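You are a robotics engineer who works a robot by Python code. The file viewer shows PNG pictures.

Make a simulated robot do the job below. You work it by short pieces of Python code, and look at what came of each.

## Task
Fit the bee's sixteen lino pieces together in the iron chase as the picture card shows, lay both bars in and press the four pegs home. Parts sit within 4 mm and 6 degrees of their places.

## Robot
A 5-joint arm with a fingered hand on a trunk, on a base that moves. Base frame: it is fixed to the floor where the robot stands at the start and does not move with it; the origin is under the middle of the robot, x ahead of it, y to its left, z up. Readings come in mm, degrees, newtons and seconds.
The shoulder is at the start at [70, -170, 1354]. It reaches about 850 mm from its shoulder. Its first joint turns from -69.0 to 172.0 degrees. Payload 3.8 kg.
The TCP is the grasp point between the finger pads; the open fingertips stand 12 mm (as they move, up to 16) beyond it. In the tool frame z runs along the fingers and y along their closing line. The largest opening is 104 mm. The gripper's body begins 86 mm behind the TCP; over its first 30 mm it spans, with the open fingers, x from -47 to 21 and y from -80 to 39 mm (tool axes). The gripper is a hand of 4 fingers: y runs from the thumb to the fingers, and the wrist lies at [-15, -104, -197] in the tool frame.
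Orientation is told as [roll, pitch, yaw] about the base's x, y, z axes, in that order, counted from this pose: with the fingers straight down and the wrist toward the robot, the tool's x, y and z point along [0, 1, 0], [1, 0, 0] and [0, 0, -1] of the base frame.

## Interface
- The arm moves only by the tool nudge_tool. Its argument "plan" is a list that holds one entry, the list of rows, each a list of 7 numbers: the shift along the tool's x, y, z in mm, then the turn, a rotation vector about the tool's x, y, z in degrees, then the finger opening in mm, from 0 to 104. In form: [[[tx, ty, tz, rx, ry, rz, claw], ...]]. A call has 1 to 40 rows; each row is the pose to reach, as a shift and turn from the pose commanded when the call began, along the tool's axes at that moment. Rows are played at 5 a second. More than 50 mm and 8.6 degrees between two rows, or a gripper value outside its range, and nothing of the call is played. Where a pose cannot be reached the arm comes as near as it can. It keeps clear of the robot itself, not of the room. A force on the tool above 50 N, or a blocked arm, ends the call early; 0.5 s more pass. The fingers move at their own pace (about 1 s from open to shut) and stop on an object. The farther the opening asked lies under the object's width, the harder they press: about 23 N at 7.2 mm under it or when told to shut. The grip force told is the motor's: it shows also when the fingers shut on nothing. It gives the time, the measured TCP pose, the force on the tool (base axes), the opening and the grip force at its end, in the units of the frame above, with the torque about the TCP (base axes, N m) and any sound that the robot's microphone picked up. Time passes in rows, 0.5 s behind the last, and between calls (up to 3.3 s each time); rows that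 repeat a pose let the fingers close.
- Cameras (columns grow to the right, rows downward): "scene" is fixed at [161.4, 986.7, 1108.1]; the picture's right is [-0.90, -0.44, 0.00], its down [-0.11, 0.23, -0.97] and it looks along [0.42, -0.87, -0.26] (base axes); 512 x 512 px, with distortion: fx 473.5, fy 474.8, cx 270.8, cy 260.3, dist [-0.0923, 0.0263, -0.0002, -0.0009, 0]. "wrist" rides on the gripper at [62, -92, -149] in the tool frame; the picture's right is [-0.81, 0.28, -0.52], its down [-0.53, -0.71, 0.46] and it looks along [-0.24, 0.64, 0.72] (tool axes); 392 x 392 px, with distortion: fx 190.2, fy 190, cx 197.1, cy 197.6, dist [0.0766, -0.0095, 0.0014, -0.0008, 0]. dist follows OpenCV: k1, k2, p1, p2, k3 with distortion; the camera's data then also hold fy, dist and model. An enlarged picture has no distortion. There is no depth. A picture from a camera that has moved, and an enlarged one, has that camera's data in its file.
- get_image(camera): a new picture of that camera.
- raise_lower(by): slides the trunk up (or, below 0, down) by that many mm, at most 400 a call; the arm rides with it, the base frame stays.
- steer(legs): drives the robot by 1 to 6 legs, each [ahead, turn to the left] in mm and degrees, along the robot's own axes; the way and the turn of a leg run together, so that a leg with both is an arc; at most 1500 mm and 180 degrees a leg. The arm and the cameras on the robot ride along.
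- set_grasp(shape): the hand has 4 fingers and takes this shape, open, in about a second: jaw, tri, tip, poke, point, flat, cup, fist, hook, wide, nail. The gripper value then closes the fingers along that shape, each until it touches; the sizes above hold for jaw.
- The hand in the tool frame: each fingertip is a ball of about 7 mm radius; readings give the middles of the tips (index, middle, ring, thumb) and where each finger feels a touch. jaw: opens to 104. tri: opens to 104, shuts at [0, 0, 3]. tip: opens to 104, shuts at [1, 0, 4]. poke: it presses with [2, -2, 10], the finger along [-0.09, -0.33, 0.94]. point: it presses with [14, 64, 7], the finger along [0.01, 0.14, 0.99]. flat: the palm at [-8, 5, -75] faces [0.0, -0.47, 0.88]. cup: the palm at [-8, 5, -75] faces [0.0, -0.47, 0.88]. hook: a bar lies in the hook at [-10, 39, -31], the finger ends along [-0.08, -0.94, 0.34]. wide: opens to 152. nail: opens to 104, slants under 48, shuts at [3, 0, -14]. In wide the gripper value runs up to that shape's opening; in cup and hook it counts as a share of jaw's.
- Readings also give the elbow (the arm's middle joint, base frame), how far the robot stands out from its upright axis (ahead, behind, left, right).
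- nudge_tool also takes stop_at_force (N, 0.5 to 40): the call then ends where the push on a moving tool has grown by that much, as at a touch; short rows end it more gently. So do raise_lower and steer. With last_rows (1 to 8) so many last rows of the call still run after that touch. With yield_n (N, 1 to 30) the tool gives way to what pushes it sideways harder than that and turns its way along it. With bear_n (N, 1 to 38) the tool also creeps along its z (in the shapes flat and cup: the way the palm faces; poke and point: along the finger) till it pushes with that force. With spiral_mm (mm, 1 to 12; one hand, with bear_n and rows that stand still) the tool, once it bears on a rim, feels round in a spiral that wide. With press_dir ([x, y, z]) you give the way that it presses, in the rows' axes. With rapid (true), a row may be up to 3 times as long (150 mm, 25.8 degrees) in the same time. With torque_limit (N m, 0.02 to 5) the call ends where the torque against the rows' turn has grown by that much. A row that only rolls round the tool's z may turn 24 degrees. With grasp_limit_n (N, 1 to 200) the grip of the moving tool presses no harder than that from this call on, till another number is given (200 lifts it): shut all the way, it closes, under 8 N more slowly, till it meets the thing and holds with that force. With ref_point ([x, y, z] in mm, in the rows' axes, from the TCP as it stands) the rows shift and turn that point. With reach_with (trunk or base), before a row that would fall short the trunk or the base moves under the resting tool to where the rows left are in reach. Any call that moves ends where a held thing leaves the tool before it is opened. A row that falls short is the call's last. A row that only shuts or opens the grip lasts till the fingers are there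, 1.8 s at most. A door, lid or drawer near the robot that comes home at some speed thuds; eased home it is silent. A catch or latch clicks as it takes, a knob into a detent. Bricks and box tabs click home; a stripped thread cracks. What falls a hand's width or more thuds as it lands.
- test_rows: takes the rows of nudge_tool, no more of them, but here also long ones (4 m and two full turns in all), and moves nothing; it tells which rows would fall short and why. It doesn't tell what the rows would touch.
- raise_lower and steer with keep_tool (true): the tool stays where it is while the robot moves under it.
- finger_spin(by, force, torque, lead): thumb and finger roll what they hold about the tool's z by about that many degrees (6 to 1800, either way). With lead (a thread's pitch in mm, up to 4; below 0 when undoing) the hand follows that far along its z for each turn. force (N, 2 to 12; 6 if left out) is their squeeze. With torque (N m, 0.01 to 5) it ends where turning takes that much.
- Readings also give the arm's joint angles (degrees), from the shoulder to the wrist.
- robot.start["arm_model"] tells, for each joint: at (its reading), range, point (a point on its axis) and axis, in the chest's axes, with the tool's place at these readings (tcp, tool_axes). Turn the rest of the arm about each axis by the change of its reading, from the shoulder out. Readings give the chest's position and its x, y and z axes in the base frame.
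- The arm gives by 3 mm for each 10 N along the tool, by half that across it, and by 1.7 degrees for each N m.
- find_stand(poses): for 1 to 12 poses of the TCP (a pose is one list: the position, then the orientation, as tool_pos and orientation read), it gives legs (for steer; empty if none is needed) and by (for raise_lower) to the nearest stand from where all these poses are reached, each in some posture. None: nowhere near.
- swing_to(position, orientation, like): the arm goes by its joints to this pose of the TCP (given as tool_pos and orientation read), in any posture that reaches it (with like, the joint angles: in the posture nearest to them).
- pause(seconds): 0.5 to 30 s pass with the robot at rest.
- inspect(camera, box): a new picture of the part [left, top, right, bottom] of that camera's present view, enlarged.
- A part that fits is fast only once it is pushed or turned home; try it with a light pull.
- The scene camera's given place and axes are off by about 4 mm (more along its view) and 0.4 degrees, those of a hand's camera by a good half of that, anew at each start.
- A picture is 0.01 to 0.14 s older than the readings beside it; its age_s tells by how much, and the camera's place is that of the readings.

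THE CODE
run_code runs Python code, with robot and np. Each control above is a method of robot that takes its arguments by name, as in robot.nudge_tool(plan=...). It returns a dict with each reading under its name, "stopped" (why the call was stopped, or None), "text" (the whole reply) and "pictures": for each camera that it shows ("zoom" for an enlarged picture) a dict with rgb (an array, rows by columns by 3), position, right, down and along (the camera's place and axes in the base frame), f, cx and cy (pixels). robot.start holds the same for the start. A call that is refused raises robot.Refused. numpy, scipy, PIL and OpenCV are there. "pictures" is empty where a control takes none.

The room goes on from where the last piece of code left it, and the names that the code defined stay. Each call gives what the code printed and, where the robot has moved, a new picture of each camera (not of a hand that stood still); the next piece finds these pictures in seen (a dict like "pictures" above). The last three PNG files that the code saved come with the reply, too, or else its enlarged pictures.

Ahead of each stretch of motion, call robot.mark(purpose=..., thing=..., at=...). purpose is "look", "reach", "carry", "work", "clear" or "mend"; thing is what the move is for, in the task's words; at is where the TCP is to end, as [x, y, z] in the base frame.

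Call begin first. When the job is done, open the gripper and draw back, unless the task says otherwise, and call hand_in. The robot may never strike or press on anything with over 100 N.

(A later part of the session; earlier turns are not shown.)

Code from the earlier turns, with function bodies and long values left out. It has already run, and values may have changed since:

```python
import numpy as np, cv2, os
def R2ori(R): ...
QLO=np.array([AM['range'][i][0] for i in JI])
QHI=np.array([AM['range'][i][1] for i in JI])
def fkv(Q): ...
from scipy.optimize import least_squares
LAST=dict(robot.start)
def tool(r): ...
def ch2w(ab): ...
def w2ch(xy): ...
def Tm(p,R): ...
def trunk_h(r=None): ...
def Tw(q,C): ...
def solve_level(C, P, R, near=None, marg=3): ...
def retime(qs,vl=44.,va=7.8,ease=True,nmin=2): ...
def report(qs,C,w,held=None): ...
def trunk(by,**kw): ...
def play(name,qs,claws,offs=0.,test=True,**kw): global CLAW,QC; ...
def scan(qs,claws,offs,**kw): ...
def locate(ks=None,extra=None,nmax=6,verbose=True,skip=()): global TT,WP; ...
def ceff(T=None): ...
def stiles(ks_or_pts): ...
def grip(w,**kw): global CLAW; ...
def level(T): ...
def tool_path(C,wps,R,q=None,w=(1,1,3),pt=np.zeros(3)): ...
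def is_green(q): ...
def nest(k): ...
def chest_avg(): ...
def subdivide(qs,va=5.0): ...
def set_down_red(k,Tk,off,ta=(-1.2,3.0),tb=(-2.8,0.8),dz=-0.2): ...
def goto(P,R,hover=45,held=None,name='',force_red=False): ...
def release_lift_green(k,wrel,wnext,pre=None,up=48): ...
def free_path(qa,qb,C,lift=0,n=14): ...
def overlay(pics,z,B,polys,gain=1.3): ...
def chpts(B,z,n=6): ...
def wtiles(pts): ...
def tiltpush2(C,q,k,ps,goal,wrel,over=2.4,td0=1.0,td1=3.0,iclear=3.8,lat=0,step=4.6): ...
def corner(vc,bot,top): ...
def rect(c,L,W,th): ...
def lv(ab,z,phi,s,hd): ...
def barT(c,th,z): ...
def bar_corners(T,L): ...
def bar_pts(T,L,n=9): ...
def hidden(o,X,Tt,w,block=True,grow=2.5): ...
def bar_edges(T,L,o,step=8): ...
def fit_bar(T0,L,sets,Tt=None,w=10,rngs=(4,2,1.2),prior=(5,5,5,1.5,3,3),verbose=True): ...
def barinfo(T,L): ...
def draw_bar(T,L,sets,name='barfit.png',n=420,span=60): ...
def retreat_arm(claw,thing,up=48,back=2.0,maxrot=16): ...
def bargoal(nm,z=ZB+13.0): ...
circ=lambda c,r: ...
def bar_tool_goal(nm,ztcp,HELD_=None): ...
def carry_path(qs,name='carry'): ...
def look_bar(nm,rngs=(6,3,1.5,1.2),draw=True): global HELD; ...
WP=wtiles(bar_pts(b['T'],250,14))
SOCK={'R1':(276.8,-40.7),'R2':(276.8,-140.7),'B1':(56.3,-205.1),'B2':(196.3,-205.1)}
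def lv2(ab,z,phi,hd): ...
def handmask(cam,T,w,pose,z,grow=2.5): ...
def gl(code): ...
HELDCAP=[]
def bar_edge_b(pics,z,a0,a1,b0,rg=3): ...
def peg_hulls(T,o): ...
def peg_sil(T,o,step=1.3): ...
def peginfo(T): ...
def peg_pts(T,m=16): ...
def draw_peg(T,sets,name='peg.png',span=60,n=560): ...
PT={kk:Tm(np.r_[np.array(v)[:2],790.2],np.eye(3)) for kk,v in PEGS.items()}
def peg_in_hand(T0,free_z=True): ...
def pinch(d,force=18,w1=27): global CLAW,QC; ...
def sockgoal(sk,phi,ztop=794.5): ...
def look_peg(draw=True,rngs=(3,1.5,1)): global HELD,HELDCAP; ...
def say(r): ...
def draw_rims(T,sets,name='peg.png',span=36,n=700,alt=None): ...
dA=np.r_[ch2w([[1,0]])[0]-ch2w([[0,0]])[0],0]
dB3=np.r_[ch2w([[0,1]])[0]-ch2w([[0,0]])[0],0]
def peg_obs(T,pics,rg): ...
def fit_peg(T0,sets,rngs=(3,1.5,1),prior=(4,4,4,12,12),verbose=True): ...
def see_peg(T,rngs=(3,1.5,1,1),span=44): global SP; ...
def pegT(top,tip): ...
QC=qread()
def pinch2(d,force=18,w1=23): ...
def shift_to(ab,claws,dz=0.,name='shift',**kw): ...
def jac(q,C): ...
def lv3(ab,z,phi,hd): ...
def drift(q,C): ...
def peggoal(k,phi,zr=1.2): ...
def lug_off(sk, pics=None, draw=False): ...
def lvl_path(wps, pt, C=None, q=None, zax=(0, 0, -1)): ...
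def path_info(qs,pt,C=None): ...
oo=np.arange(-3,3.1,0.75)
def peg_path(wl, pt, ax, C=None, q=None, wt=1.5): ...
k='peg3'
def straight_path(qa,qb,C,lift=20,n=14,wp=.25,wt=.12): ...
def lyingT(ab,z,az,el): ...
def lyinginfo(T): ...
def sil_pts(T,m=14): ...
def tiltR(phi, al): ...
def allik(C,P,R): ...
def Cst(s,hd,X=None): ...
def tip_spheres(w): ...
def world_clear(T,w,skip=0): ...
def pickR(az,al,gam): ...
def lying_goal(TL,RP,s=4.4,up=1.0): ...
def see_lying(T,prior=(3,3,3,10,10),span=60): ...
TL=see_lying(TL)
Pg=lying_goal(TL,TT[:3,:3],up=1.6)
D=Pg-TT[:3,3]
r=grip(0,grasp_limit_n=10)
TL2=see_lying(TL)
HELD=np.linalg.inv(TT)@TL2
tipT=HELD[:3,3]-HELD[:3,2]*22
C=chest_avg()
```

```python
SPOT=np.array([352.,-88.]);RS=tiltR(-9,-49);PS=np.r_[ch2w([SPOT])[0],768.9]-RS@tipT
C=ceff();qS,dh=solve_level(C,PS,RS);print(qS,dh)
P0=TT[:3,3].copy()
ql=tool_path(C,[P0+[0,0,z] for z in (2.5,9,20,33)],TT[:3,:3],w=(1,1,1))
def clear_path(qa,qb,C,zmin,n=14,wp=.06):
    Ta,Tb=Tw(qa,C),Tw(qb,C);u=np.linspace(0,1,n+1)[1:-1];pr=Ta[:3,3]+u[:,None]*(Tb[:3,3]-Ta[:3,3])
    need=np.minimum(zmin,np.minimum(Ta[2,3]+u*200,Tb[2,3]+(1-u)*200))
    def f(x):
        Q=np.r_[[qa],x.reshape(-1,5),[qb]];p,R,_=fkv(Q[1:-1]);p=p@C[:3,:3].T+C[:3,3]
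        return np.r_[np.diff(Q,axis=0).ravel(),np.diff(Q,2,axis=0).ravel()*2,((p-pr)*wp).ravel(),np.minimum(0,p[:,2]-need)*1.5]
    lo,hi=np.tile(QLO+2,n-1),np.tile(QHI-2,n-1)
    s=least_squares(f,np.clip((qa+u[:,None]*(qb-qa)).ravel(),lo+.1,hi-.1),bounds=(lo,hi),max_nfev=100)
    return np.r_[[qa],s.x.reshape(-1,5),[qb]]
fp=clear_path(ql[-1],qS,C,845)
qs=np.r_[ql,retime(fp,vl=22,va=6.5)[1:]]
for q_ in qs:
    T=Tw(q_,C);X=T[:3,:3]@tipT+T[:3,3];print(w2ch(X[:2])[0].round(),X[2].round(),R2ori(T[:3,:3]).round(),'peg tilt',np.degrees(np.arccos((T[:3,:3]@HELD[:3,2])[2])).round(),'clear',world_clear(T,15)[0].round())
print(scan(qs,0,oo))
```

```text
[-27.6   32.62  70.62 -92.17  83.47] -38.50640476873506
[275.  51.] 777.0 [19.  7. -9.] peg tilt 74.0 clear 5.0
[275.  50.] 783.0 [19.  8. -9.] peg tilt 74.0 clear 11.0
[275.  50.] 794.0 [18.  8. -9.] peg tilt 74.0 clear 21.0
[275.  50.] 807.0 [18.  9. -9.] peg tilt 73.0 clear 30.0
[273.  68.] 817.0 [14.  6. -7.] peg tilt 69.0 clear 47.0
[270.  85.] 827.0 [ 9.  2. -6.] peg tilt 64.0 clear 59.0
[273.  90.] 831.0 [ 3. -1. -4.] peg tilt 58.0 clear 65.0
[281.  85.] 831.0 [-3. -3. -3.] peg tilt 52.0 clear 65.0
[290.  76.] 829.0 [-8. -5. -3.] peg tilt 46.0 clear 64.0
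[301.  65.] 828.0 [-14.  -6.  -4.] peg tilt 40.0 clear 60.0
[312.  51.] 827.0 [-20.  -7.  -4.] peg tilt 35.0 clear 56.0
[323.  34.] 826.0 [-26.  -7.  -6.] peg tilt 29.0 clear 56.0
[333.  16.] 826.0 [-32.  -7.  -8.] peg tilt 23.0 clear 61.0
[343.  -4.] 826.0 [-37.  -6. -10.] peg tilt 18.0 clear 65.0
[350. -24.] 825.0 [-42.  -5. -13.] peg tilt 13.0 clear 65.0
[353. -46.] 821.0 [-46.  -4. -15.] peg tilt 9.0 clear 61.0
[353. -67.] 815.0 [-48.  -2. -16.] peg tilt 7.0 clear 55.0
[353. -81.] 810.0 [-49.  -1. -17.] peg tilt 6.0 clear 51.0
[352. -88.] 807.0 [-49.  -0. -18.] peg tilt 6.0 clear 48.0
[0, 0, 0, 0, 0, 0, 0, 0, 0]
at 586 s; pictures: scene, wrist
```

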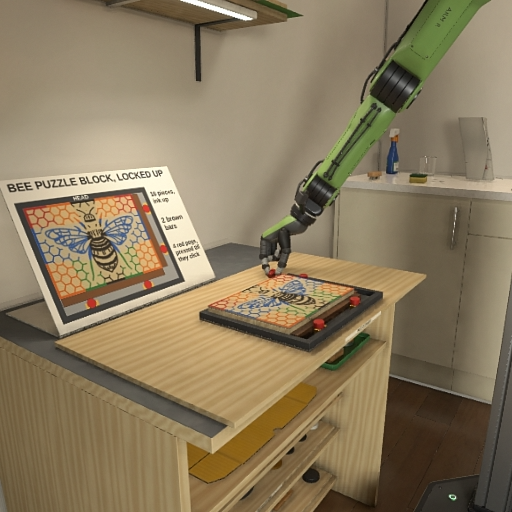

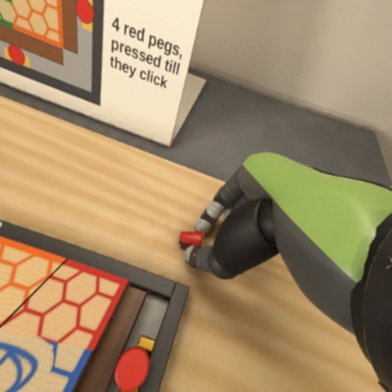

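```python
robot.mark(purpose='mend',thing='fourth peg, to stand it up',at=[float(v) for v in PS])
r=play('turn up',qs,0,grasp_limit_n=10);say(r)
def look_held_peg(span=70):
    global HELD,HELDCAP
    HELDCAP=[(HELD[:3,3]-HELD[:3,2]*s,12) for s in (2,10,18)]
    T0=Tm(*tool(LAST))@HELD;locate(extra=sil_pts(T0));sp=stiles(sil_pts(T0));HELDCAP=[]
    T=fit_peg(TT@HELD,[sp,WP],rngs=(3,1.5,1),prior=(2,2,2,8,8));HELD=np.linalg.inv(TT)@T;print('  in hand',(HELD[:3,3]-HELD[:3,2]*4.4).round(1),HELD[:3,2].round(2))
    draw_peg(T,[sp,WP],span=span);return T
T=look_held_peg()
```

```text
turn up t 590.7 stop None pos [482.6, -35.0, 828.6] ori [-49.1, -0.1, -17.7] F [0.4, 0.0, -0.3] w 13.9 ff 5.1
  dq [-0.4   0.08  0.78 -0.43  0.13]
   wrist_force: [0.4, 0.0, -0.3] | torque: [0.04, 0.0, 0.02] | gripper_width: 13.9 | finger_force: 5.1 | fingertips: [[1.1, 14.3, 3.6], [-9.0, -3.1, -55.7], [-25.4, -4.7, -62.6], [-0.5, -14.6, 3.3]] | touch: [[1.2, 9.5, 4.0], -, -, [1.3, -8.8, 2.9]]
locate [('boR', 0.5), ('redR', 0.8)] tool [482.36 -35.03 828.53] [-49.12  -0.06 -17.73] vs reading [-0.24 -0.03 -0.07]
  peg top [354.1 -88.7] z 830.7 tip [351.8 -89.3] tilt 6.2 [(33, 31), (0, 0), (2, 1), (46, 42), (0, 0), (9, 9)]
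  in hand [0.1 0.2 3.4] [-0.82  0.04 -0.58]
at 591 s; pictures: scene, wrist, peg.png
```

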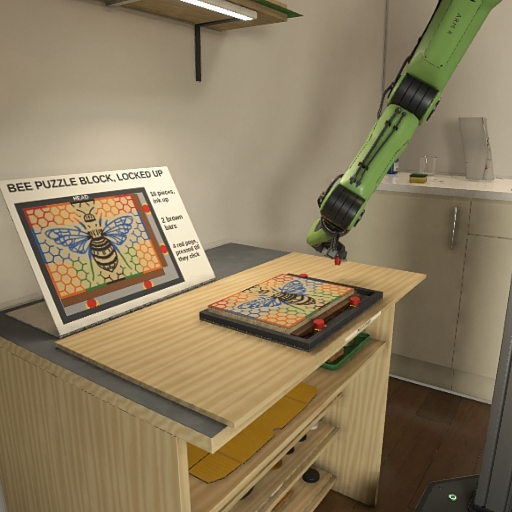

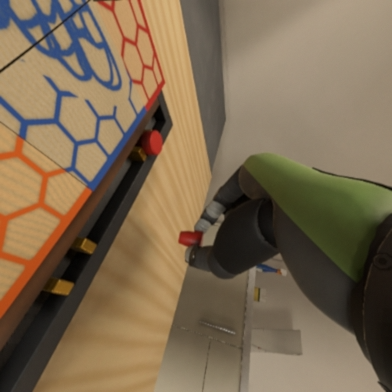

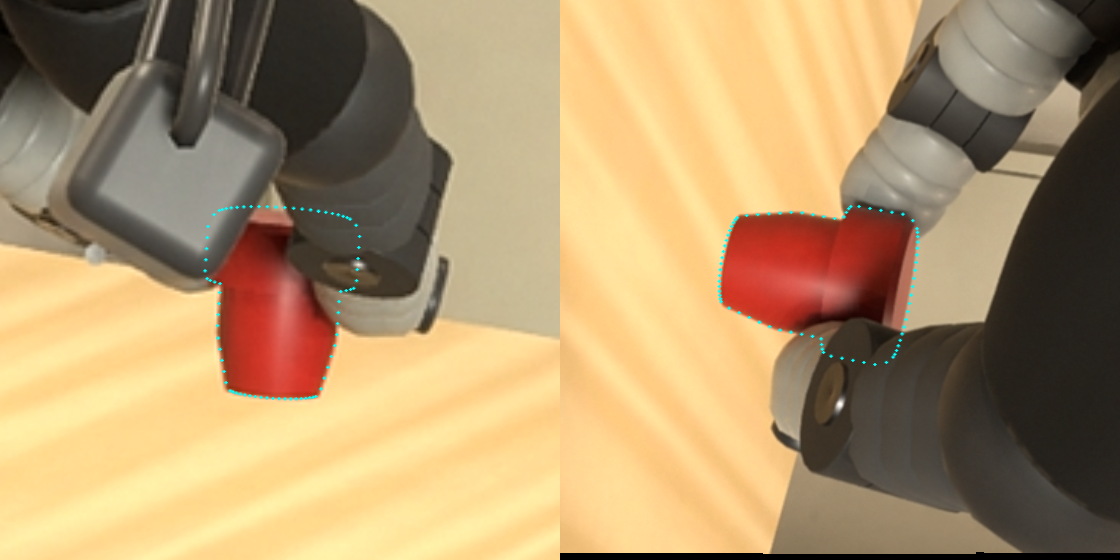

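```python
trunk(-39.4);say(LAST)
T=look_held_peg()
```

```text
trunk -39.4 t 591.9 stop None pos [483.0, -34.2, 789.5] ori [-49.1, 0.0, -17.9] F [-0.5, -0.1, 1.4] w 13.7 ff 4.6
   wrist_force: [-0.5, -0.1, 1.4] | torque: [-0.03, 0.01, 0.02] | gripper_width: 13.7 | finger_force: 4.6 | fingertips: [[-0.6, 14.0, 5.2], [-9.0, -3.1, -55.7], [-25.4, -4.7, -62.6], [-0.5, -14.6, 3.3]] | touch: [[-0.5, 8.4, 3.7], -, -, [0.1, -9.0, 2.8]]
locate [('boR', 0.4), ('redR', 0.6)] tool [482.63 -34.76 789.11] [-49.1   -0.03 -17.81] vs reading [-0.37 -0.56 -0.39]
  peg top [352.7 -89.1] z 792.2 tip [350.8 -89.4] tilt 5.1 [(31, 29), (0, 0), (4, 4), (42, 37), (0, 0), (12, 12)]
  in hand [ 0.  -0.6  2. ] [-0.81  0.03 -0.59]
at 592 s; pictures: scene, wrist, peg.png
```

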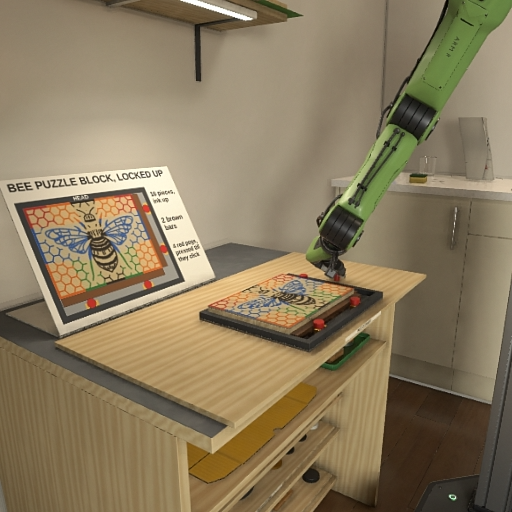

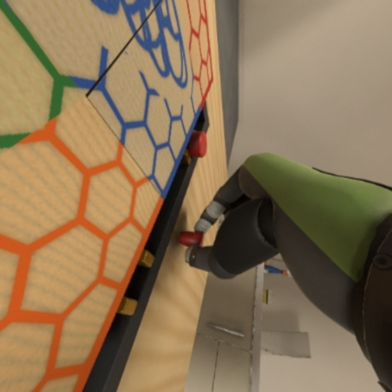

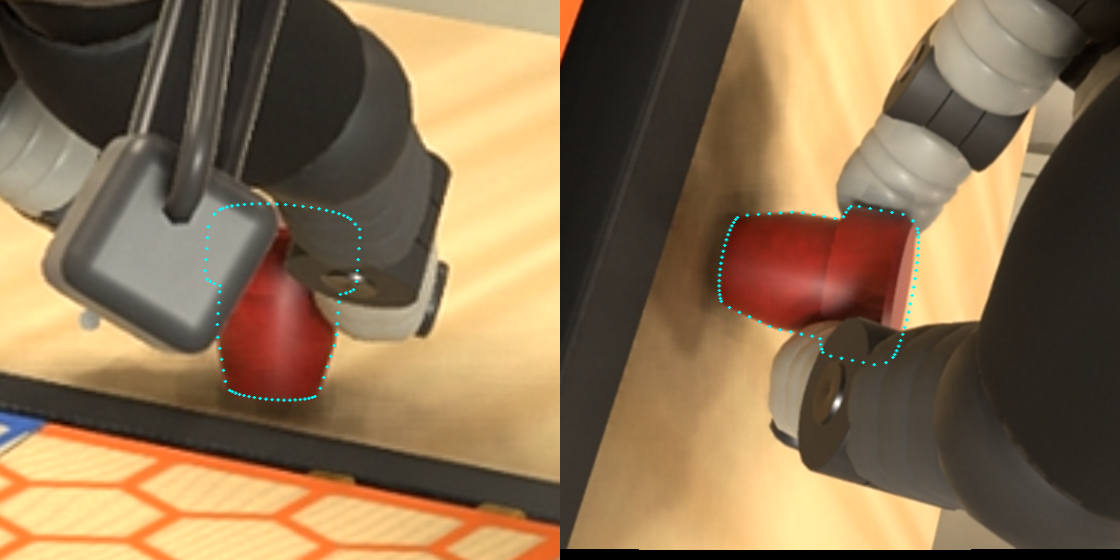

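```python
r=grip(31);say(r)
T0=pegT([350.8,-89.4,791.2],[350.8,-89.4])
locate(extra=peg_pts(T0));sp=stiles(peg_pts(T0));T=fit_peg(T0,[sp,WP],prior=(4,4,4,5,5));draw_peg(T,[sp,WP],span=70);PT[k]=T
C=ceff()
for phi in (-32,-30,-28,-26,-24,-22):
    Pg,Rg=peggoal(k,phi);a_=solve_level(C,Pg,Rg)
    if a_: print('pick',phi,a_[0].round(),round(a_[1],1),is_green(a_[0]))
```

```text
grip t 593.4 stop None pos [481.8, -35.1, 787.6] ori [-48.9, -0.1, -17.9] F [-0.3, 0.1, -0.5] w 30.2 ff 0.1
  tips [-0.3, 22.8, 3.8] [-0.2, -24.2, 3.4] touch None
   wrist_force: [-0.3, 0.1, -0.5] | mean force: [0.05, 0.23, 0.74] | torque: [0.0, -0.03, -0.01] | gripper_width: 30.2 | finger_force: 0.1 | fingertips: [[-0.3, 22.8, 3.8], [-8.4, -4.3, -50.0], [-24.9, -6.7, -55.7], [-0.2, -24.2, 3.4]]
locate [('boR', 0.3), ('redR', 0.7)] tool [482.7  -35.05 788.4 ] [-49.07   0.03 -17.81] vs reading [0.9  0.05 0.8 ]
  peg top [349.8 -89.5] z 791.3 tip [350.5 -89.4] tilt 2.0 [(47, 44), (8, 5), (12, 12), (82, 82), (16, 5), (13, 13)]
pick -32 [-45.  33.  79. -59. 140.] 49.3 True
pick -30 [-48.  35.  83. -60. 141.] 34.9 True
pick -28 [-51.  37.  87. -61. 142.] 20.1 True
pick -26 [-54.  39.  91. -62. 143.] 4.7 True
pick -24 [-58.  41.  95. -62. 144.] -11.6 True
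pick -22 [-62.  44.  99. -63. 147.] -29.1 True
at 593 s; pictures: scene, wrist, peg.png
```

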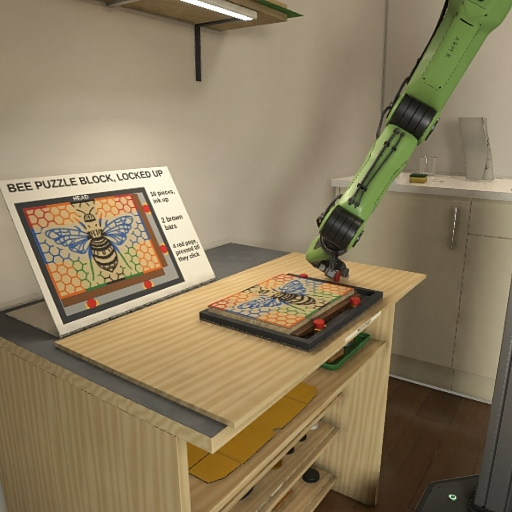

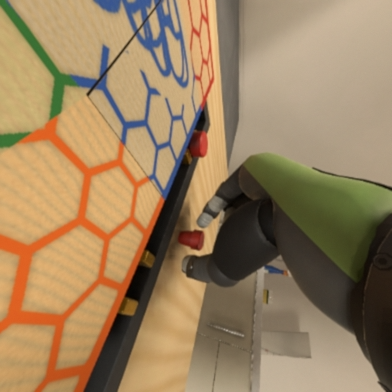

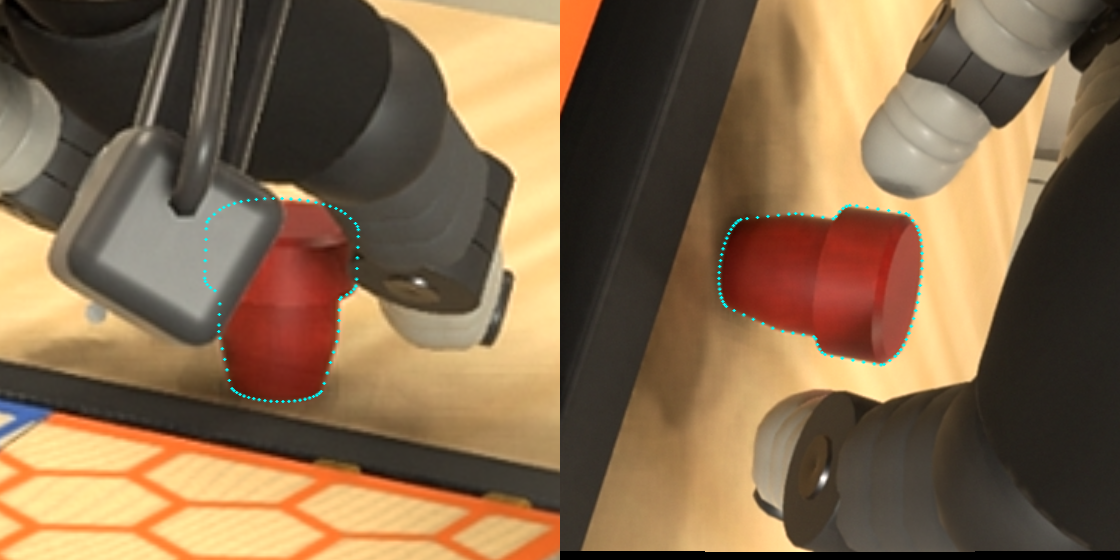

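```python
PT[k]=pegT([350.2,-89.4,791.3],[350.2,-89.4]);X=PT[k][:3,3]
def roll_path(Ps,als,pt):
    C=ceff();q=QC.copy();out=[]
    for P,al in zip(Ps,als):
        q0=q.copy()
        def f(x):
            T=Tw(x,C);R=T[:3,:3]
            return np.r_[(R@pt+T[:3,3]-P)*3,R[2,1]*57.3,np.degrees(np.arctan2(R[2,0],-R[2,2]))-al,(x-q0)*.02]
        q=least_squares(f,q,bounds=(QLO+1,QHI-1)).x;out.append(q)
    return np.array(out)
print(np.degrees(np.arctan2(TT[2,0],-TT[2,2])))
s0=np.sign(np.degrees(np.arctan2(TT[2,0],-TT[2,2])))
PB2=np.array([0.7,-0.4,3.5]);Pn=TT[:3,:3]@PB2+TT[:3,3];print(w2ch(Pn[:2]),Pn[2])
u=np.array([.04,.13,.25,.38,.51,.64,.77,.88,.96,1]);als=s0*49*(1-u)
Pe=X+[0,0,-2.3+.5]
Ps=[Pn+(Pe-Pn)*min(1,2*v)+[0,0,14*np.sin(np.pi*v)**.8 if v<1 else 0] for v in u]
qs=roll_path(Ps,als,PB2);path_info(qs,PB2);print(qs[-1].round(),[world_clear(Tw(q_,ceff()),40)[0].round() for q_ in qs])
cl=[40]*7+[34,29,28];print(scan(qs,cl,oo))
```

```text
-49.065550540942034
[[353.25 -89.02]] 785.5757808030328
    [353.  -89.1] 788.5 [-47.   -0.  -16.2]
    [352.5 -89.1] 793.3 [-42.6  -0.  -13.2]
    [351.7 -89.2] 798.1 [-36.8  -0.  -10.3]
    [350.9 -89.3] 801.8 [-30.4  -0.   -8.8]
    [350.2 -89.4] 803.5 [-24.   -0.   -9.4]
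    [350.2 -89.4] 802.4 [-17.6  -0.  -12.5]
    [350.2 -89.4] 799.6 [-11.3  -0.  -18.1]
    [350.2 -89.4] 795.8 [ -5.9   0.  -24.8]
    [350.2 -89.4] 792.2 [ -2.    0.  -30.7]
    [350.2 -89.4] 789.5 [ -0.    0.  -34.1]
[-55.  40.  92. -62. 143.] [np.float64(13.0), np.float64(17.0), np.float64(22.0), np.float64(26.0), np.float64(28.0), np.float64(26.0), np.float64(24.0), np.float64(20.0), np.float64(16.0), np.float64(14.0)]
[0, 0, 0, 0, 0, 0, 0, 0, 0]
at 593 s; pictures: scene, wrist
```

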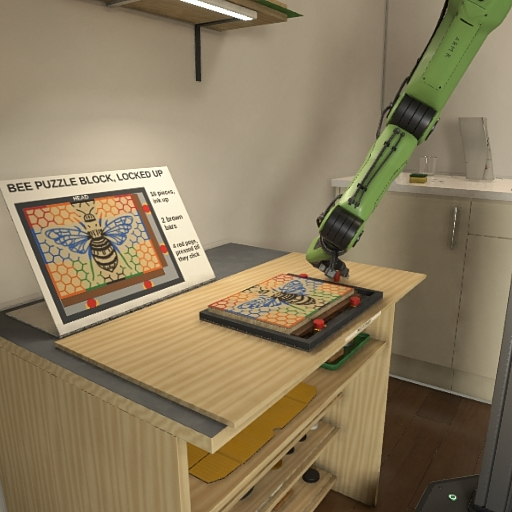

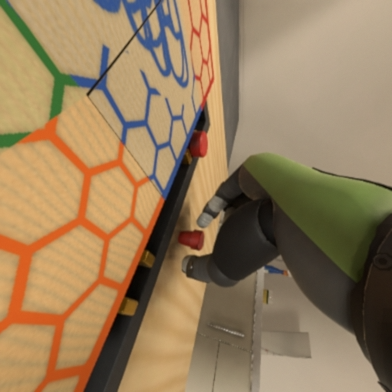

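```python
u=np.array([.04,.13,.25,.37,.49,.60,.70,.79,.87,.93,.975,1]);als=s0*49*(1-u)
Ps=[Pn+(Pe-Pn)*min(1,2*v)+[0,0,14*np.sin(np.pi*v)**.8 if v<1 else 0] for v in u]
qs=roll_path(Ps,als,PB2)
robot.mark(purpose='reach',thing='fourth peg',at=[float(v) for v in Tw(qs[-1],ceff())[:3,3]])
r=play('level',qs,[40]*10+[34,29]);say(r)
T,sp=peg_in_hand(PT[k]);print(peginfo(T));Tp_=T
```

```text
level t 596.3 stop None pos [481.5, -35.0, 792.2] ori [0.1, 0.3, -33.8] F [0.1, -0.1, -0.6] w 29.3 ff 0.1
  dq [ 0.08 -0.07 -0.49  0.8  -0.3 ]
   wrist_force: [0.1, -0.1, -0.6] | torque: [-0.01, 0.01, -0.02] | gripper_width: 29.3 | finger_force: 0.1 | fingertips: [[0.8, 17.2, 2.7], [-8.4, -3.9, -48.1], [-24.9, -6.7, -55.7], [0.0, -18.7, 1.0]]
locate [('boR', 0.6), ('redR', 0.8)] tool [481.62 -34.36 792.36] [  0.13   0.34 -33.75] vs reading [0.12 0.64 0.16]
  peg top [351.7 -88.7] z 790.8 tip [351.7 -88.7] tilt 0.0 [(64, 62), (13, 13), (11, 4), (57, 52), (12, 11), (1, 1)]
  in tool [-0.62  1.13  1.59] wrist only [-1.23  2.07  3.02] tips [0.8, 17.2, 2.7] [0.0, -18.7, 1.0]
top [351.7 -88.7] z 790.8 tip [351.7 -88.7] tilt 0.0
at 596 s; pictures: scene, wrist, peg.png
```

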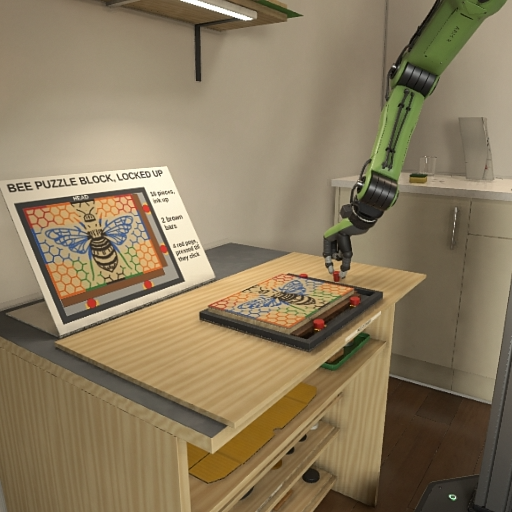

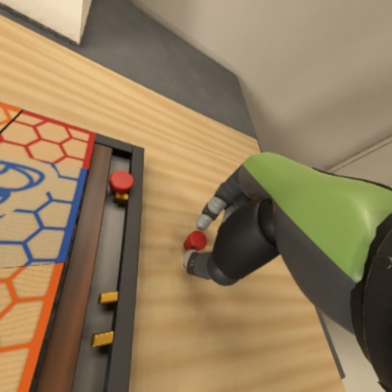

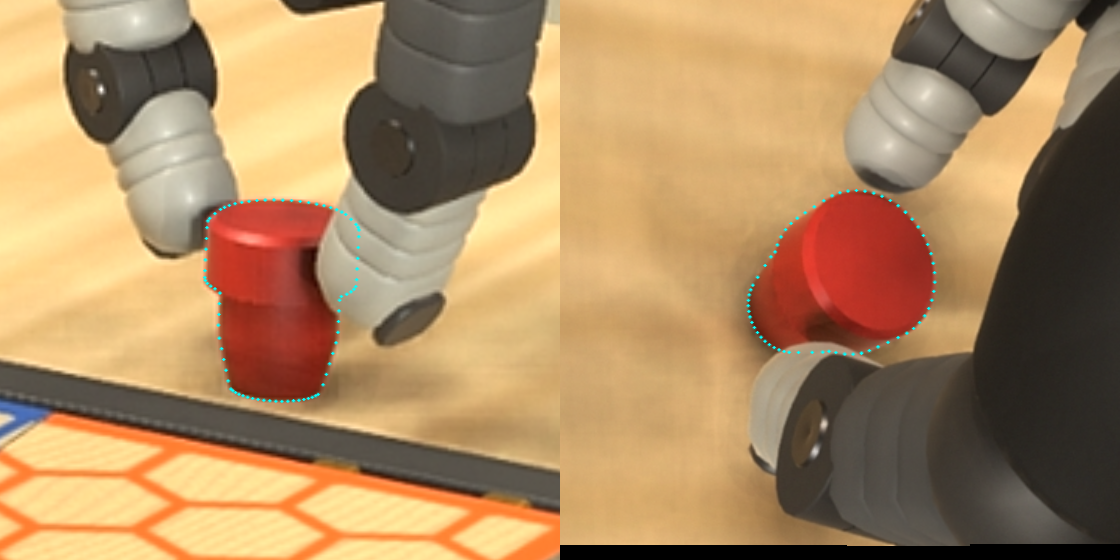

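```python
P0=TT[:3,3].copy();D=TT[:3,:3]@np.array([-1.2,1.4,0.7])
qs=lvl_path([P0+D*.6,P0+D],np.zeros(3),zax=TT[:3,2]);qs=np.r_[qs,qs[-1:],qs[-1:],qs[-1:]]
r=play('pinch',qs,[29,29,24,0,0],grasp_limit_n=10);say(r)
T=see_peg(Tp_)
```

```text
pinch t 598.4 stop None pos [482.6, -35.2, 792.7] ori [0.1, 0.2, -33.7] F [0.2, 0.4, 0.0] w 16.8 ff 9.9
  dq [-0.07  0.15  0.13 -0.12  0.03]
   wrist_force: [0.2, 0.4, 0.0] | mean force: [-0.02, -0.41, -0.1] | torque: [0.04, -0.01, -0.01] | gripper_width: 16.8 | finger_force: 9.9 | fingertips: [[0.7, 12.7, 2.9], [-8.2, -3.0, -53.7], [-24.7, -7.1, -61.3], [0.2, -15.3, 2.0]] | touch: [[1.7, 8.9, 3.2], -, -, [-0.6, -10.1, 3.7]]
locate [('boR', 0.5), ('redR', 0.7)] tool [482.57 -36.04 792.59] [  0.05   0.26 -33.64] vs reading [-0.03 -0.84 -0.11]
  peg top [351.8 -88.3] z 791.9 tip [351.7 -88.9] tilt 1.4 [(60, 59), (13, 13), (10, 0), (42, 37), (11, 11), (4, 4)]
  in tool [ 0.32 -0.23  0.7 ] TCP [352.15 -88.25] 792.6
at 598 s; pictures: scene, wrist, peg.png
```

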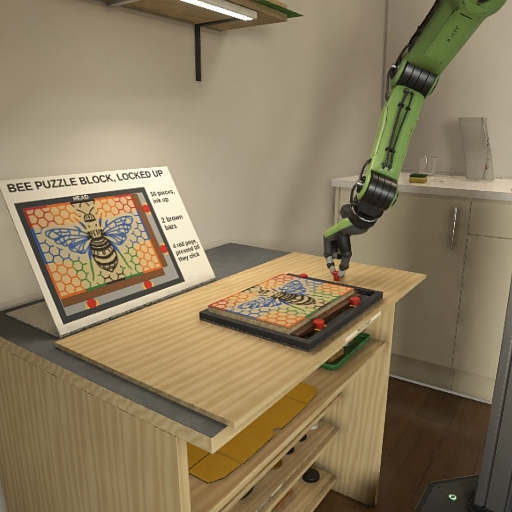

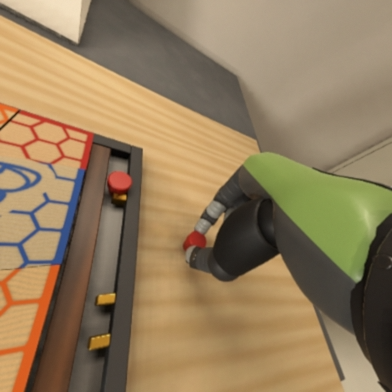

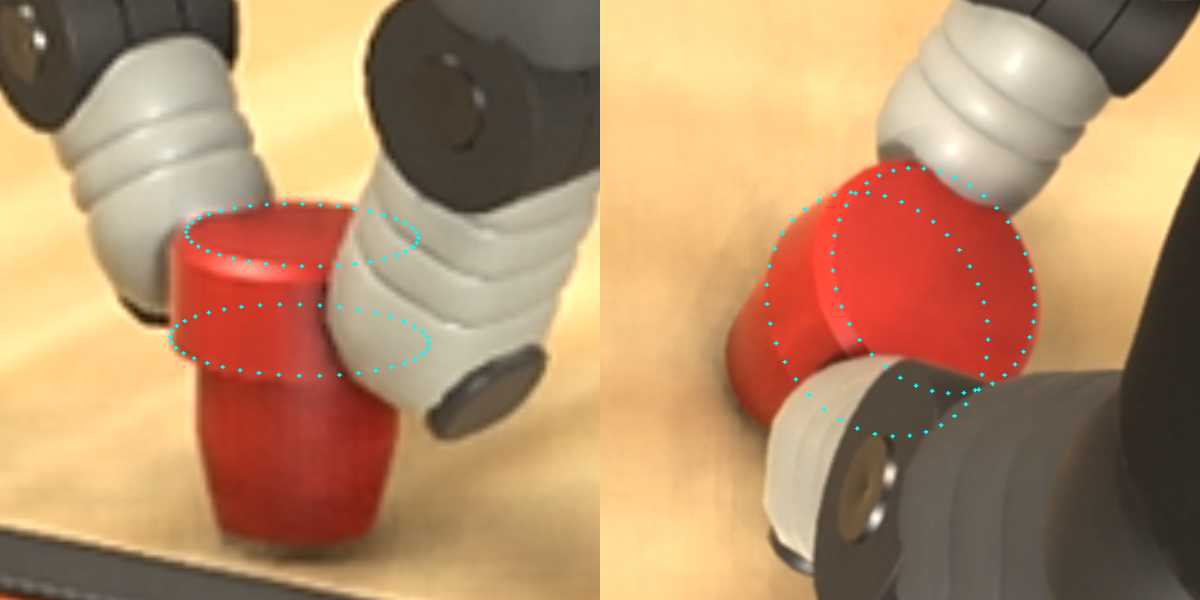

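```python
HELD=np.linalg.inv(TT)@T;tipT=HELD[:3,3]-HELD[:3,2]*22
hp=np.array([[x,y,z] for x in(-9,9) for y in(-9,9) for z in (0,-22)])@HELD[:3,:3].T+HELD[:3,3]
sk='R2';PHI=-16;C=ceff();Pg,Rg=sockgoal(sk,PHI,ztop=811);Pg[:2]+=dA[:2]*0.5+dB3[:2]*-0.4
q,dh=solve_level(C,Pg,Rg);print(q,dh)
P0=TT[:3,3].copy()
ql=tool_path(C,[P0+[0,0,z] for z in (2.5,9,20,33)],level(TT),w=(1,1,1))
fp=free_path(ql[-1],q,C,lift=6)
qs=np.r_[ql,retime(fp,vl=20,va=6.5)[1:]]
report(qs,C,LAST['gripper_width'],hp);path_info(qs,tipT);print(scan(qs,0,oo))
```

```text
[-60.13  47.1  117.34 -79.77 142.8 ] -61.638320731471964
rows 11 lowest [772.0, 779.0, 790.0, 803.0, 814.0, 823.0, 830.0, 837.0, 844.0, 848.0, 850.0] card 232.0 tilt 1.0 elbow X,z max 402.0 1274.0
    [351.8 -88.8] 772.4 [ -0.    0.  -33.6]
    [351.7 -88.7] 778.9 [  0.2  -0.2 -33.5]
    [351.7 -88.5] 789.9 [  0.6  -0.5 -33.3]
    [351.5 -88.3] 802.9 [  1.1  -0.9 -33. ]
    [340.4 -94.8] 813.9 [  0.3  -1.  -30.6]
    [ 328.5 -103.8] 822.7 [ -0.   -0.8 -28.8]
    [ 316.2 -113.4] 830.1 [ -0.2  -0.6 -27.5]
    [ 303.4 -122.6] 837.1 [ -0.3  -0.5 -26.4]
    [ 290.3 -131.8] 843.9 [ -0.2  -0.3 -25.5]
    [ 281.6 -138.1] 848.4 [ -0.1  -0.1 -25. ]
    [ 277.3 -141.2] 850.6 [ -0.    0.  -24.7]
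[0, 0, 0, 0, 0, 0, 0, 0, 0]
at 598 s; pictures: scene, wrist
```

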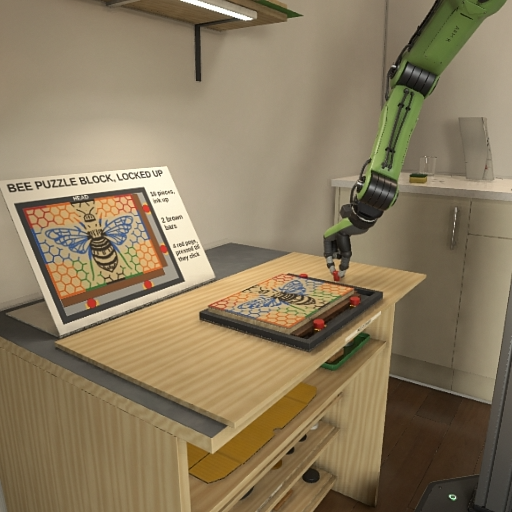

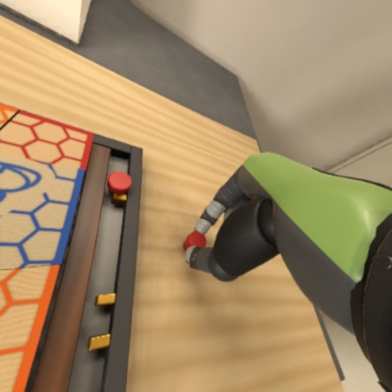

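```python
robot.mark(purpose='carry',thing='fourth peg',at=[float(v) for v in Pg])
r=play('carry',qs,0)
assert r['stopped'] is None and r['gripper_width']>8
trunk(dh+1.5);say(LAST)
T=look_peg();print(peginfo(T),SOCK[sk]);im=lug_off(sk,draw=True)
```

```text
carry t 601.0 stop None pos [443.2, 45.0, 873.9] ori [0.1, -0.3, -25.1] F [0.6, -0.1, -0.1] w 16.6 ff 10.4
  dq [ 0.03 -0.    0.06 -0.43  0.3 ]
trunk -60.1 t 602.3 stop None pos [442.5, 46.6, 815.1] ori [0.1, -0.3, -25.1] F [0.2, -0.4, -0.5] w 16.6 ff 10.0
   wrist_force: [0.2, -0.4, -0.5] | torque: [0.03, -0.03, -0.01] | gripper_width: 16.6 | finger_force: 10.0 | fingertips: [[0.7, 12.7, 2.9], [-8.0, -1.8, -59.7], [-24.4, -3.7, -65.7], [1.4, -14.5, 3.5]] | touch: [[1.9, 8.7, 2.7], -, -, [-0.6, -10.8, 3.1]]
locate [('grR', 0.6), ('orBR', 1.7), ('abd', 0.3), ('biR', 0.4), ('boR', 0.5), ('thor', 0.3)] tool [442.15  45.26 814.18] [  0.11  -0.35 -25.19] vs reading [-0.35 -1.34 -0.92]
  peg top [ 276.9 -140.2] z 813.5 tip [ 276.9 -140.6] tilt 1.0 [(65, 63), (12, 11), (11, 6), (46, 39), (13, 12), (6, 6)]
  in hand [1.1 0.  0.6] [ 0.01  0.02 -1.  ]
top [ 276.9 -140.2] z 813.5 tip [ 276.9 -140.6] tilt 1.0 (276.8, -140.7)
at 602 s; pictures: scene, wrist, peg.png, lug.png
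```

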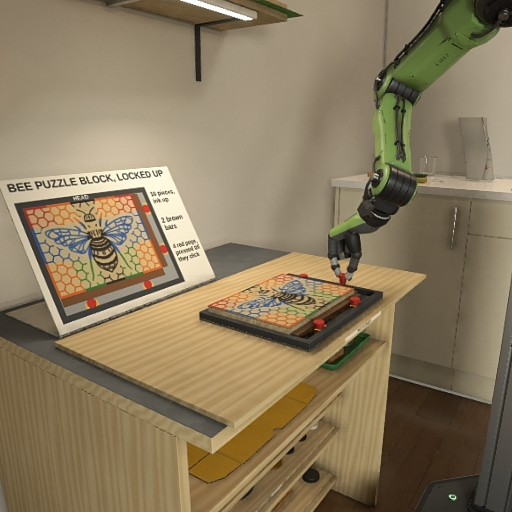

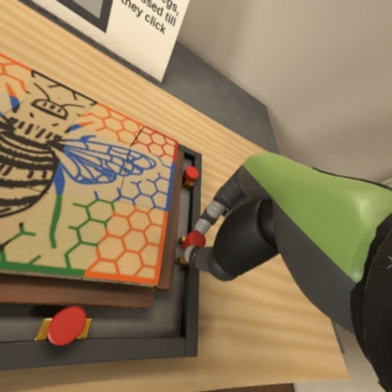

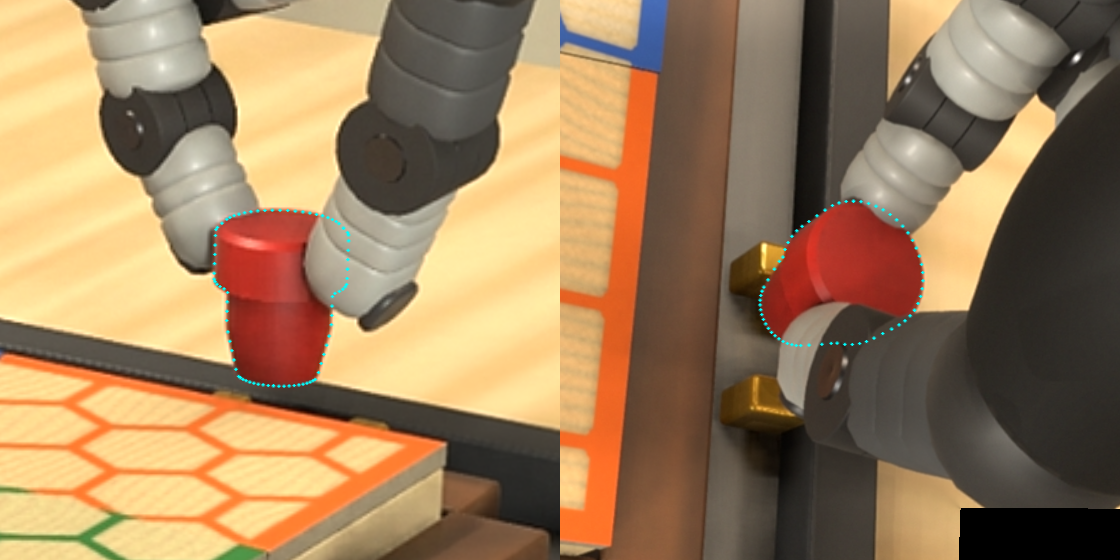

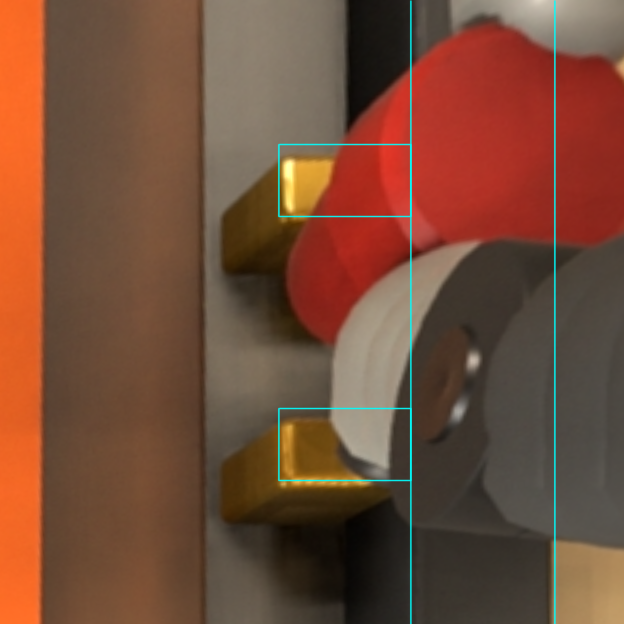

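```python
tipT=HELD[:3,3]-HELD[:3,2]*22;g=np.array([276.9,-141.2])
qs=lvl_path([np.r_[ch2w([g+d_])[0],z] for d_,z in (([0,.2],789.5),([0,0],786),([0,0],783.4),([0,0],782.2))],tipT,zax=TT[:3,2])
robot.mark(purpose='carry',thing='fourth peg',at=[float(v) for v in Tw(qs[-1],ceff())[:3,3]])
r=play('enter',qs,0,grasp_limit_n=12);say(r)
T=look_peg();print(peginfo(T),SOCK[sk])
```

```text
enter t 603.4 stop None pos [441.3, 45.3, 805.5] ori [0.2, -0.3, -27.1] F [-0.3, 0.1, 0.0] w 15.3 ff 12.3
  dq [-0.   -0.02  0.16  0.07 -0.  ]
   wrist_force: [-0.3, 0.1, 0.0] | torque: [0.02, 0.0, -0.02] | gripper_width: 15.3 | finger_force: 12.3 | fingertips: [[-0.2, 15.1, 3.5], [-8.0, -1.8, -59.7], [-24.4, -3.7, -65.7], [0.9, -14.2, 0.7]] | touch: [[1.1, 9.9, 3.3], -, -, [-0.6, -8.6, 2.9]]
locate [('grR', 0.5), ('orBR', 1.3), ('biR', 0.5), ('boR', 0.4), ('thor', 0.4), ('orTR', 1.3)] tool [441.42  45.89 805.13] [  0.04  -0.17 -26.94] vs reading [ 0.12  0.59 -0.37]
  peg top [ 276.9 -140.6] z 804.2 tip [ 276.9 -141.2] tilt 1.7 [(35, 34), (12, 12), (12, 4), (44, 38), (12, 12), (6, 6)]
  in hand [0.8 0.6 1. ] [ 0.01  0.03 -1.  ]
top [ 276.9 -140.6] z 804.2 tip [ 276.9 -141.2] tilt 1.7 (276.8, -140.7)
at 603 s; pictures: scene, wrist, peg.png
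```

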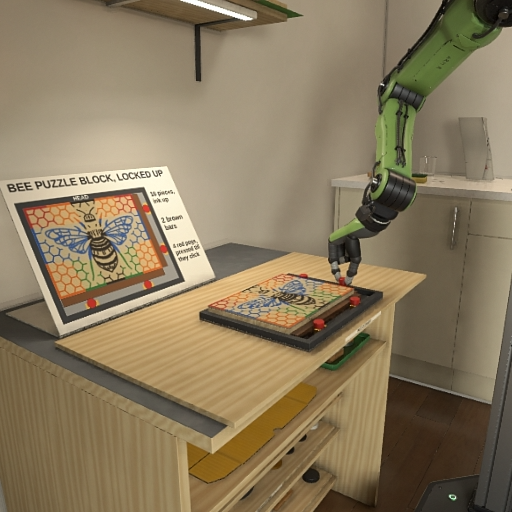

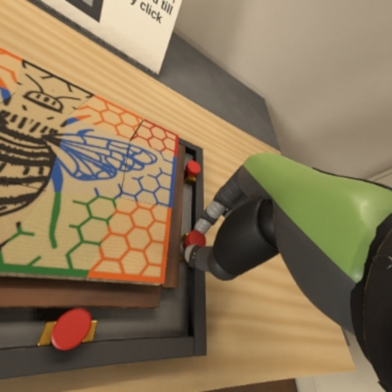

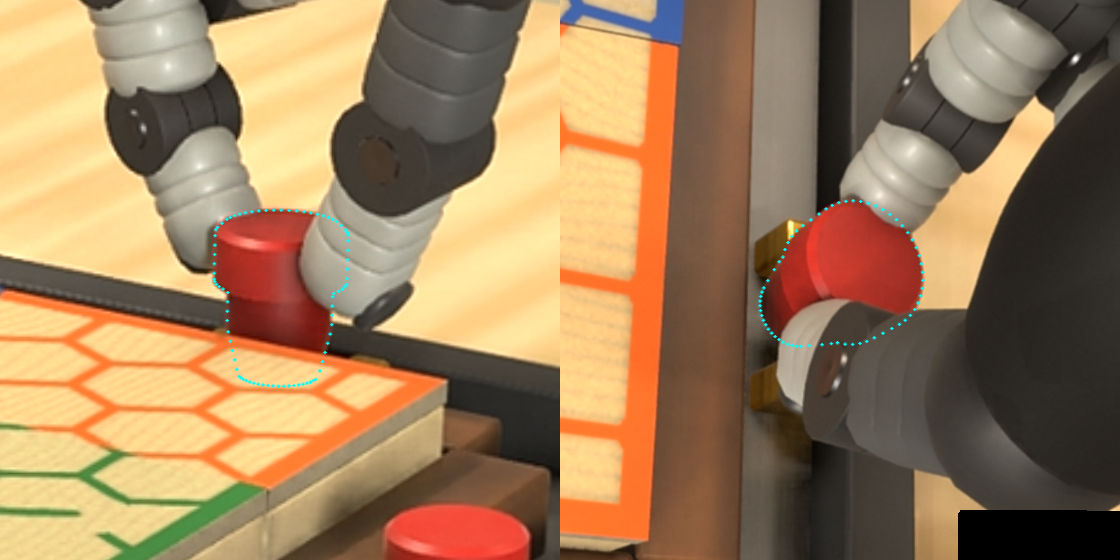

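```python
top=HELD[:3,3].copy();g=np.array([276.9,-141.1])
wl=[(g+[0,.2],802.5),(g,800.6),(g+[.1,-.1],798.7),(g+[.15,-.2],797),(g+[.2,-.3],795.6),(g+[.2,-.3],795.6)]
qs=lvl_path([np.r_[ch2w([a_])[0],z_] for a_,z_ in wl],top,zax=TT[:3,2])
robot.mark(purpose='work',thing='fourth peg',at=[float(v) for v in Tw(qs[-1],ceff())[:3,3]])
r=play('push',qs,0,grasp_limit_n=15);say(r)
T=look_peg();print(peginfo(T),SOCK[sk])
```

```text
push t 604.7 stop None pos [440.8, 45.2, 798.2] ori [0.0, -0.4, -28.6] F [3.6, -0.6, 11.2] w 15.4 ff 15.2
  dq [-0.42  0.26  0.41 -0.23  0.12]
   wrist_force: [3.6, -0.6, 11.2] | torque: [0.01, -0.02, 0.02] | gripper_width: 15.4 | finger_force: 15.2 | fingertips: [[-0.2, 15.1, 3.5], [-8.0, -1.8, -59.7], [-24.4, -3.7, -65.7], [-0.1, -13.3, 1.9]] | touch: [[0.5, 10.1, 3.7], -, -, [-0.5, -8.1, 1.1]]
locate [('grR', 0.6), ('orBR', 1.4), ('biR', 0.6), ('boR', 0.5), ('thor', 1.3), ('orTR', 1.2)] tool [439.76  45.   798.9 ] [ -0.04  -0.32 -28.6 ] vs reading [-1.04 -0.2   0.7 ]
  peg top [ 278.9 -141.7] z 799.5 tip [ 277.2 -141.8] tilt 4.4 [(28, 26), (14, 11), (11, 11), (48, 35), (14, 13), (9, 8)]
  in hand [ 0.1  1.2 -0.5] [-0.07  0.03 -1.  ]
top [ 278.9 -141.7] z 799.5 tip [ 277.2 -141.8] tilt 4.4 (276.8, -140.7)
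at 605 s; pictures: scene, wrist, peg.png
```

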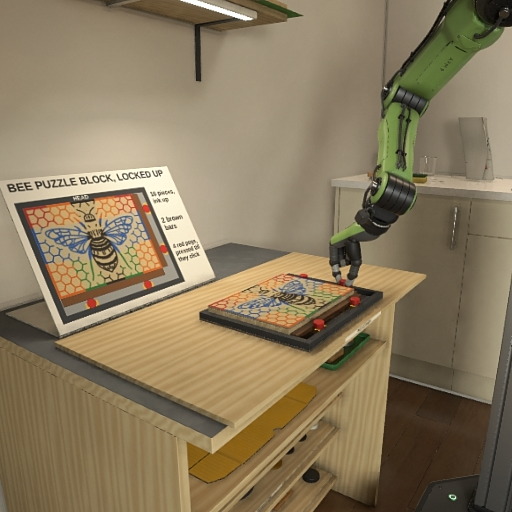

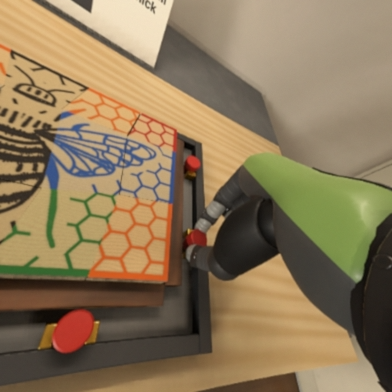

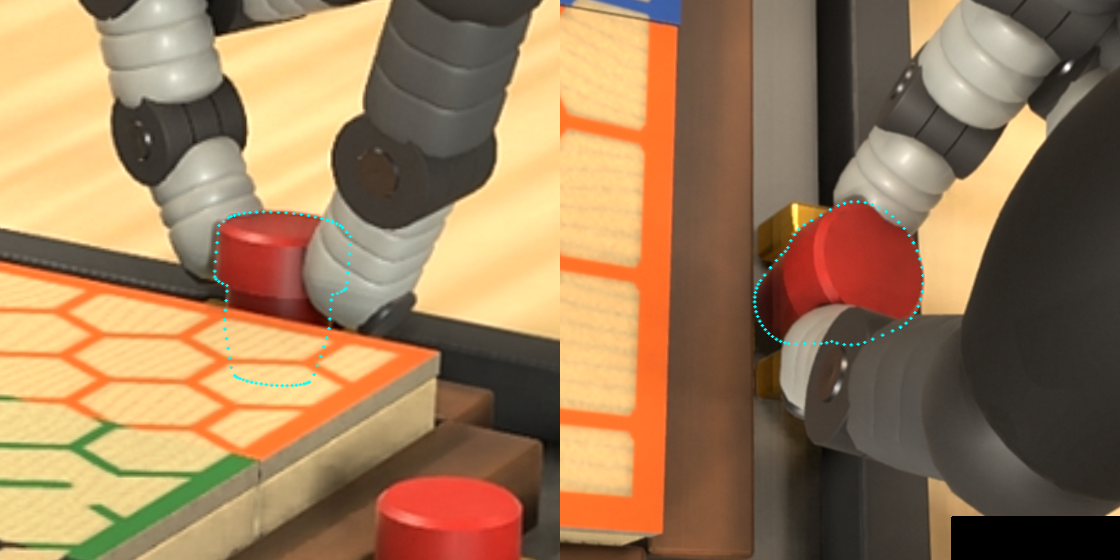

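```python
top=HELD[:3,3].copy();X0=TT[:3,:3]@top+TT[:3,3];g0=w2ch(X0[:2])[0];z0=X0[2]
d=np.array([-1.8,1.0])
qs=lvl_path([np.r_[ch2w([g0+d*s])[0],z0-z] for s,z in ((.6,.3),(1,1.0),(1,2.0),(1,2.0))],top,zax=TT[:3,2])
robot.mark(purpose='work',thing='fourth peg',at=[float(v) for v in Tw(qs[-1],ceff())[:3,3]])
r=play('push',qs,0,grasp_limit_n=16);say(r)
T=look_peg();print(peginfo(T),SOCK[sk])
```

```text
push t 605.6 stop None pos [440.1, 46.7, 796.9] ori [0.1, -0.5, -28.8] F [0.1, -1.2, 11.8] w 15.3 ff 16.2
  dq [-0.06 -0.06  0.14 -0.14  0.07]
   wrist_force: [0.1, -1.2, 11.8] | torque: [0.04, -0.03, -0.05] | gripper_width: 15.3 | finger_force: 16.2 | fingertips: [[2.1, 13.1, 3.8], [-8.0, -1.8, -59.7], [-24.4, -3.7, -65.7], [-0.1, -13.3, 1.9]] | touch: [[2.1, 10.1, 4.4], -, -, [0.1, -8.3, 3.1]]
locate [('grR', 0.5), ('orBR', 1.4), ('biR', 0.5), ('boR', 0.4), ('thor', 1.4), ('orTR', 1.4)] tool [440.08  45.75 797.39] [ -0.06  -0.35 -28.73] vs reading [-0.02 -0.95  0.49]
  peg top [ 276.7 -141. ] z 798.6 tip [ 277.1 -142.5] tilt 3.9 [(26, 25), (12, 11), (8, 2), (44, 35), (12, 11), (8, 7)]
  in hand [ 1.6  1.2 -1.2] [ 0.04  0.06 -1.  ]
top [ 276.7 -141. ] z 798.6 tip [ 277.1 -142.5] tilt 3.9 (276.8, -140.7)
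at 606 s; pictures: scene, wrist, peg.png
```

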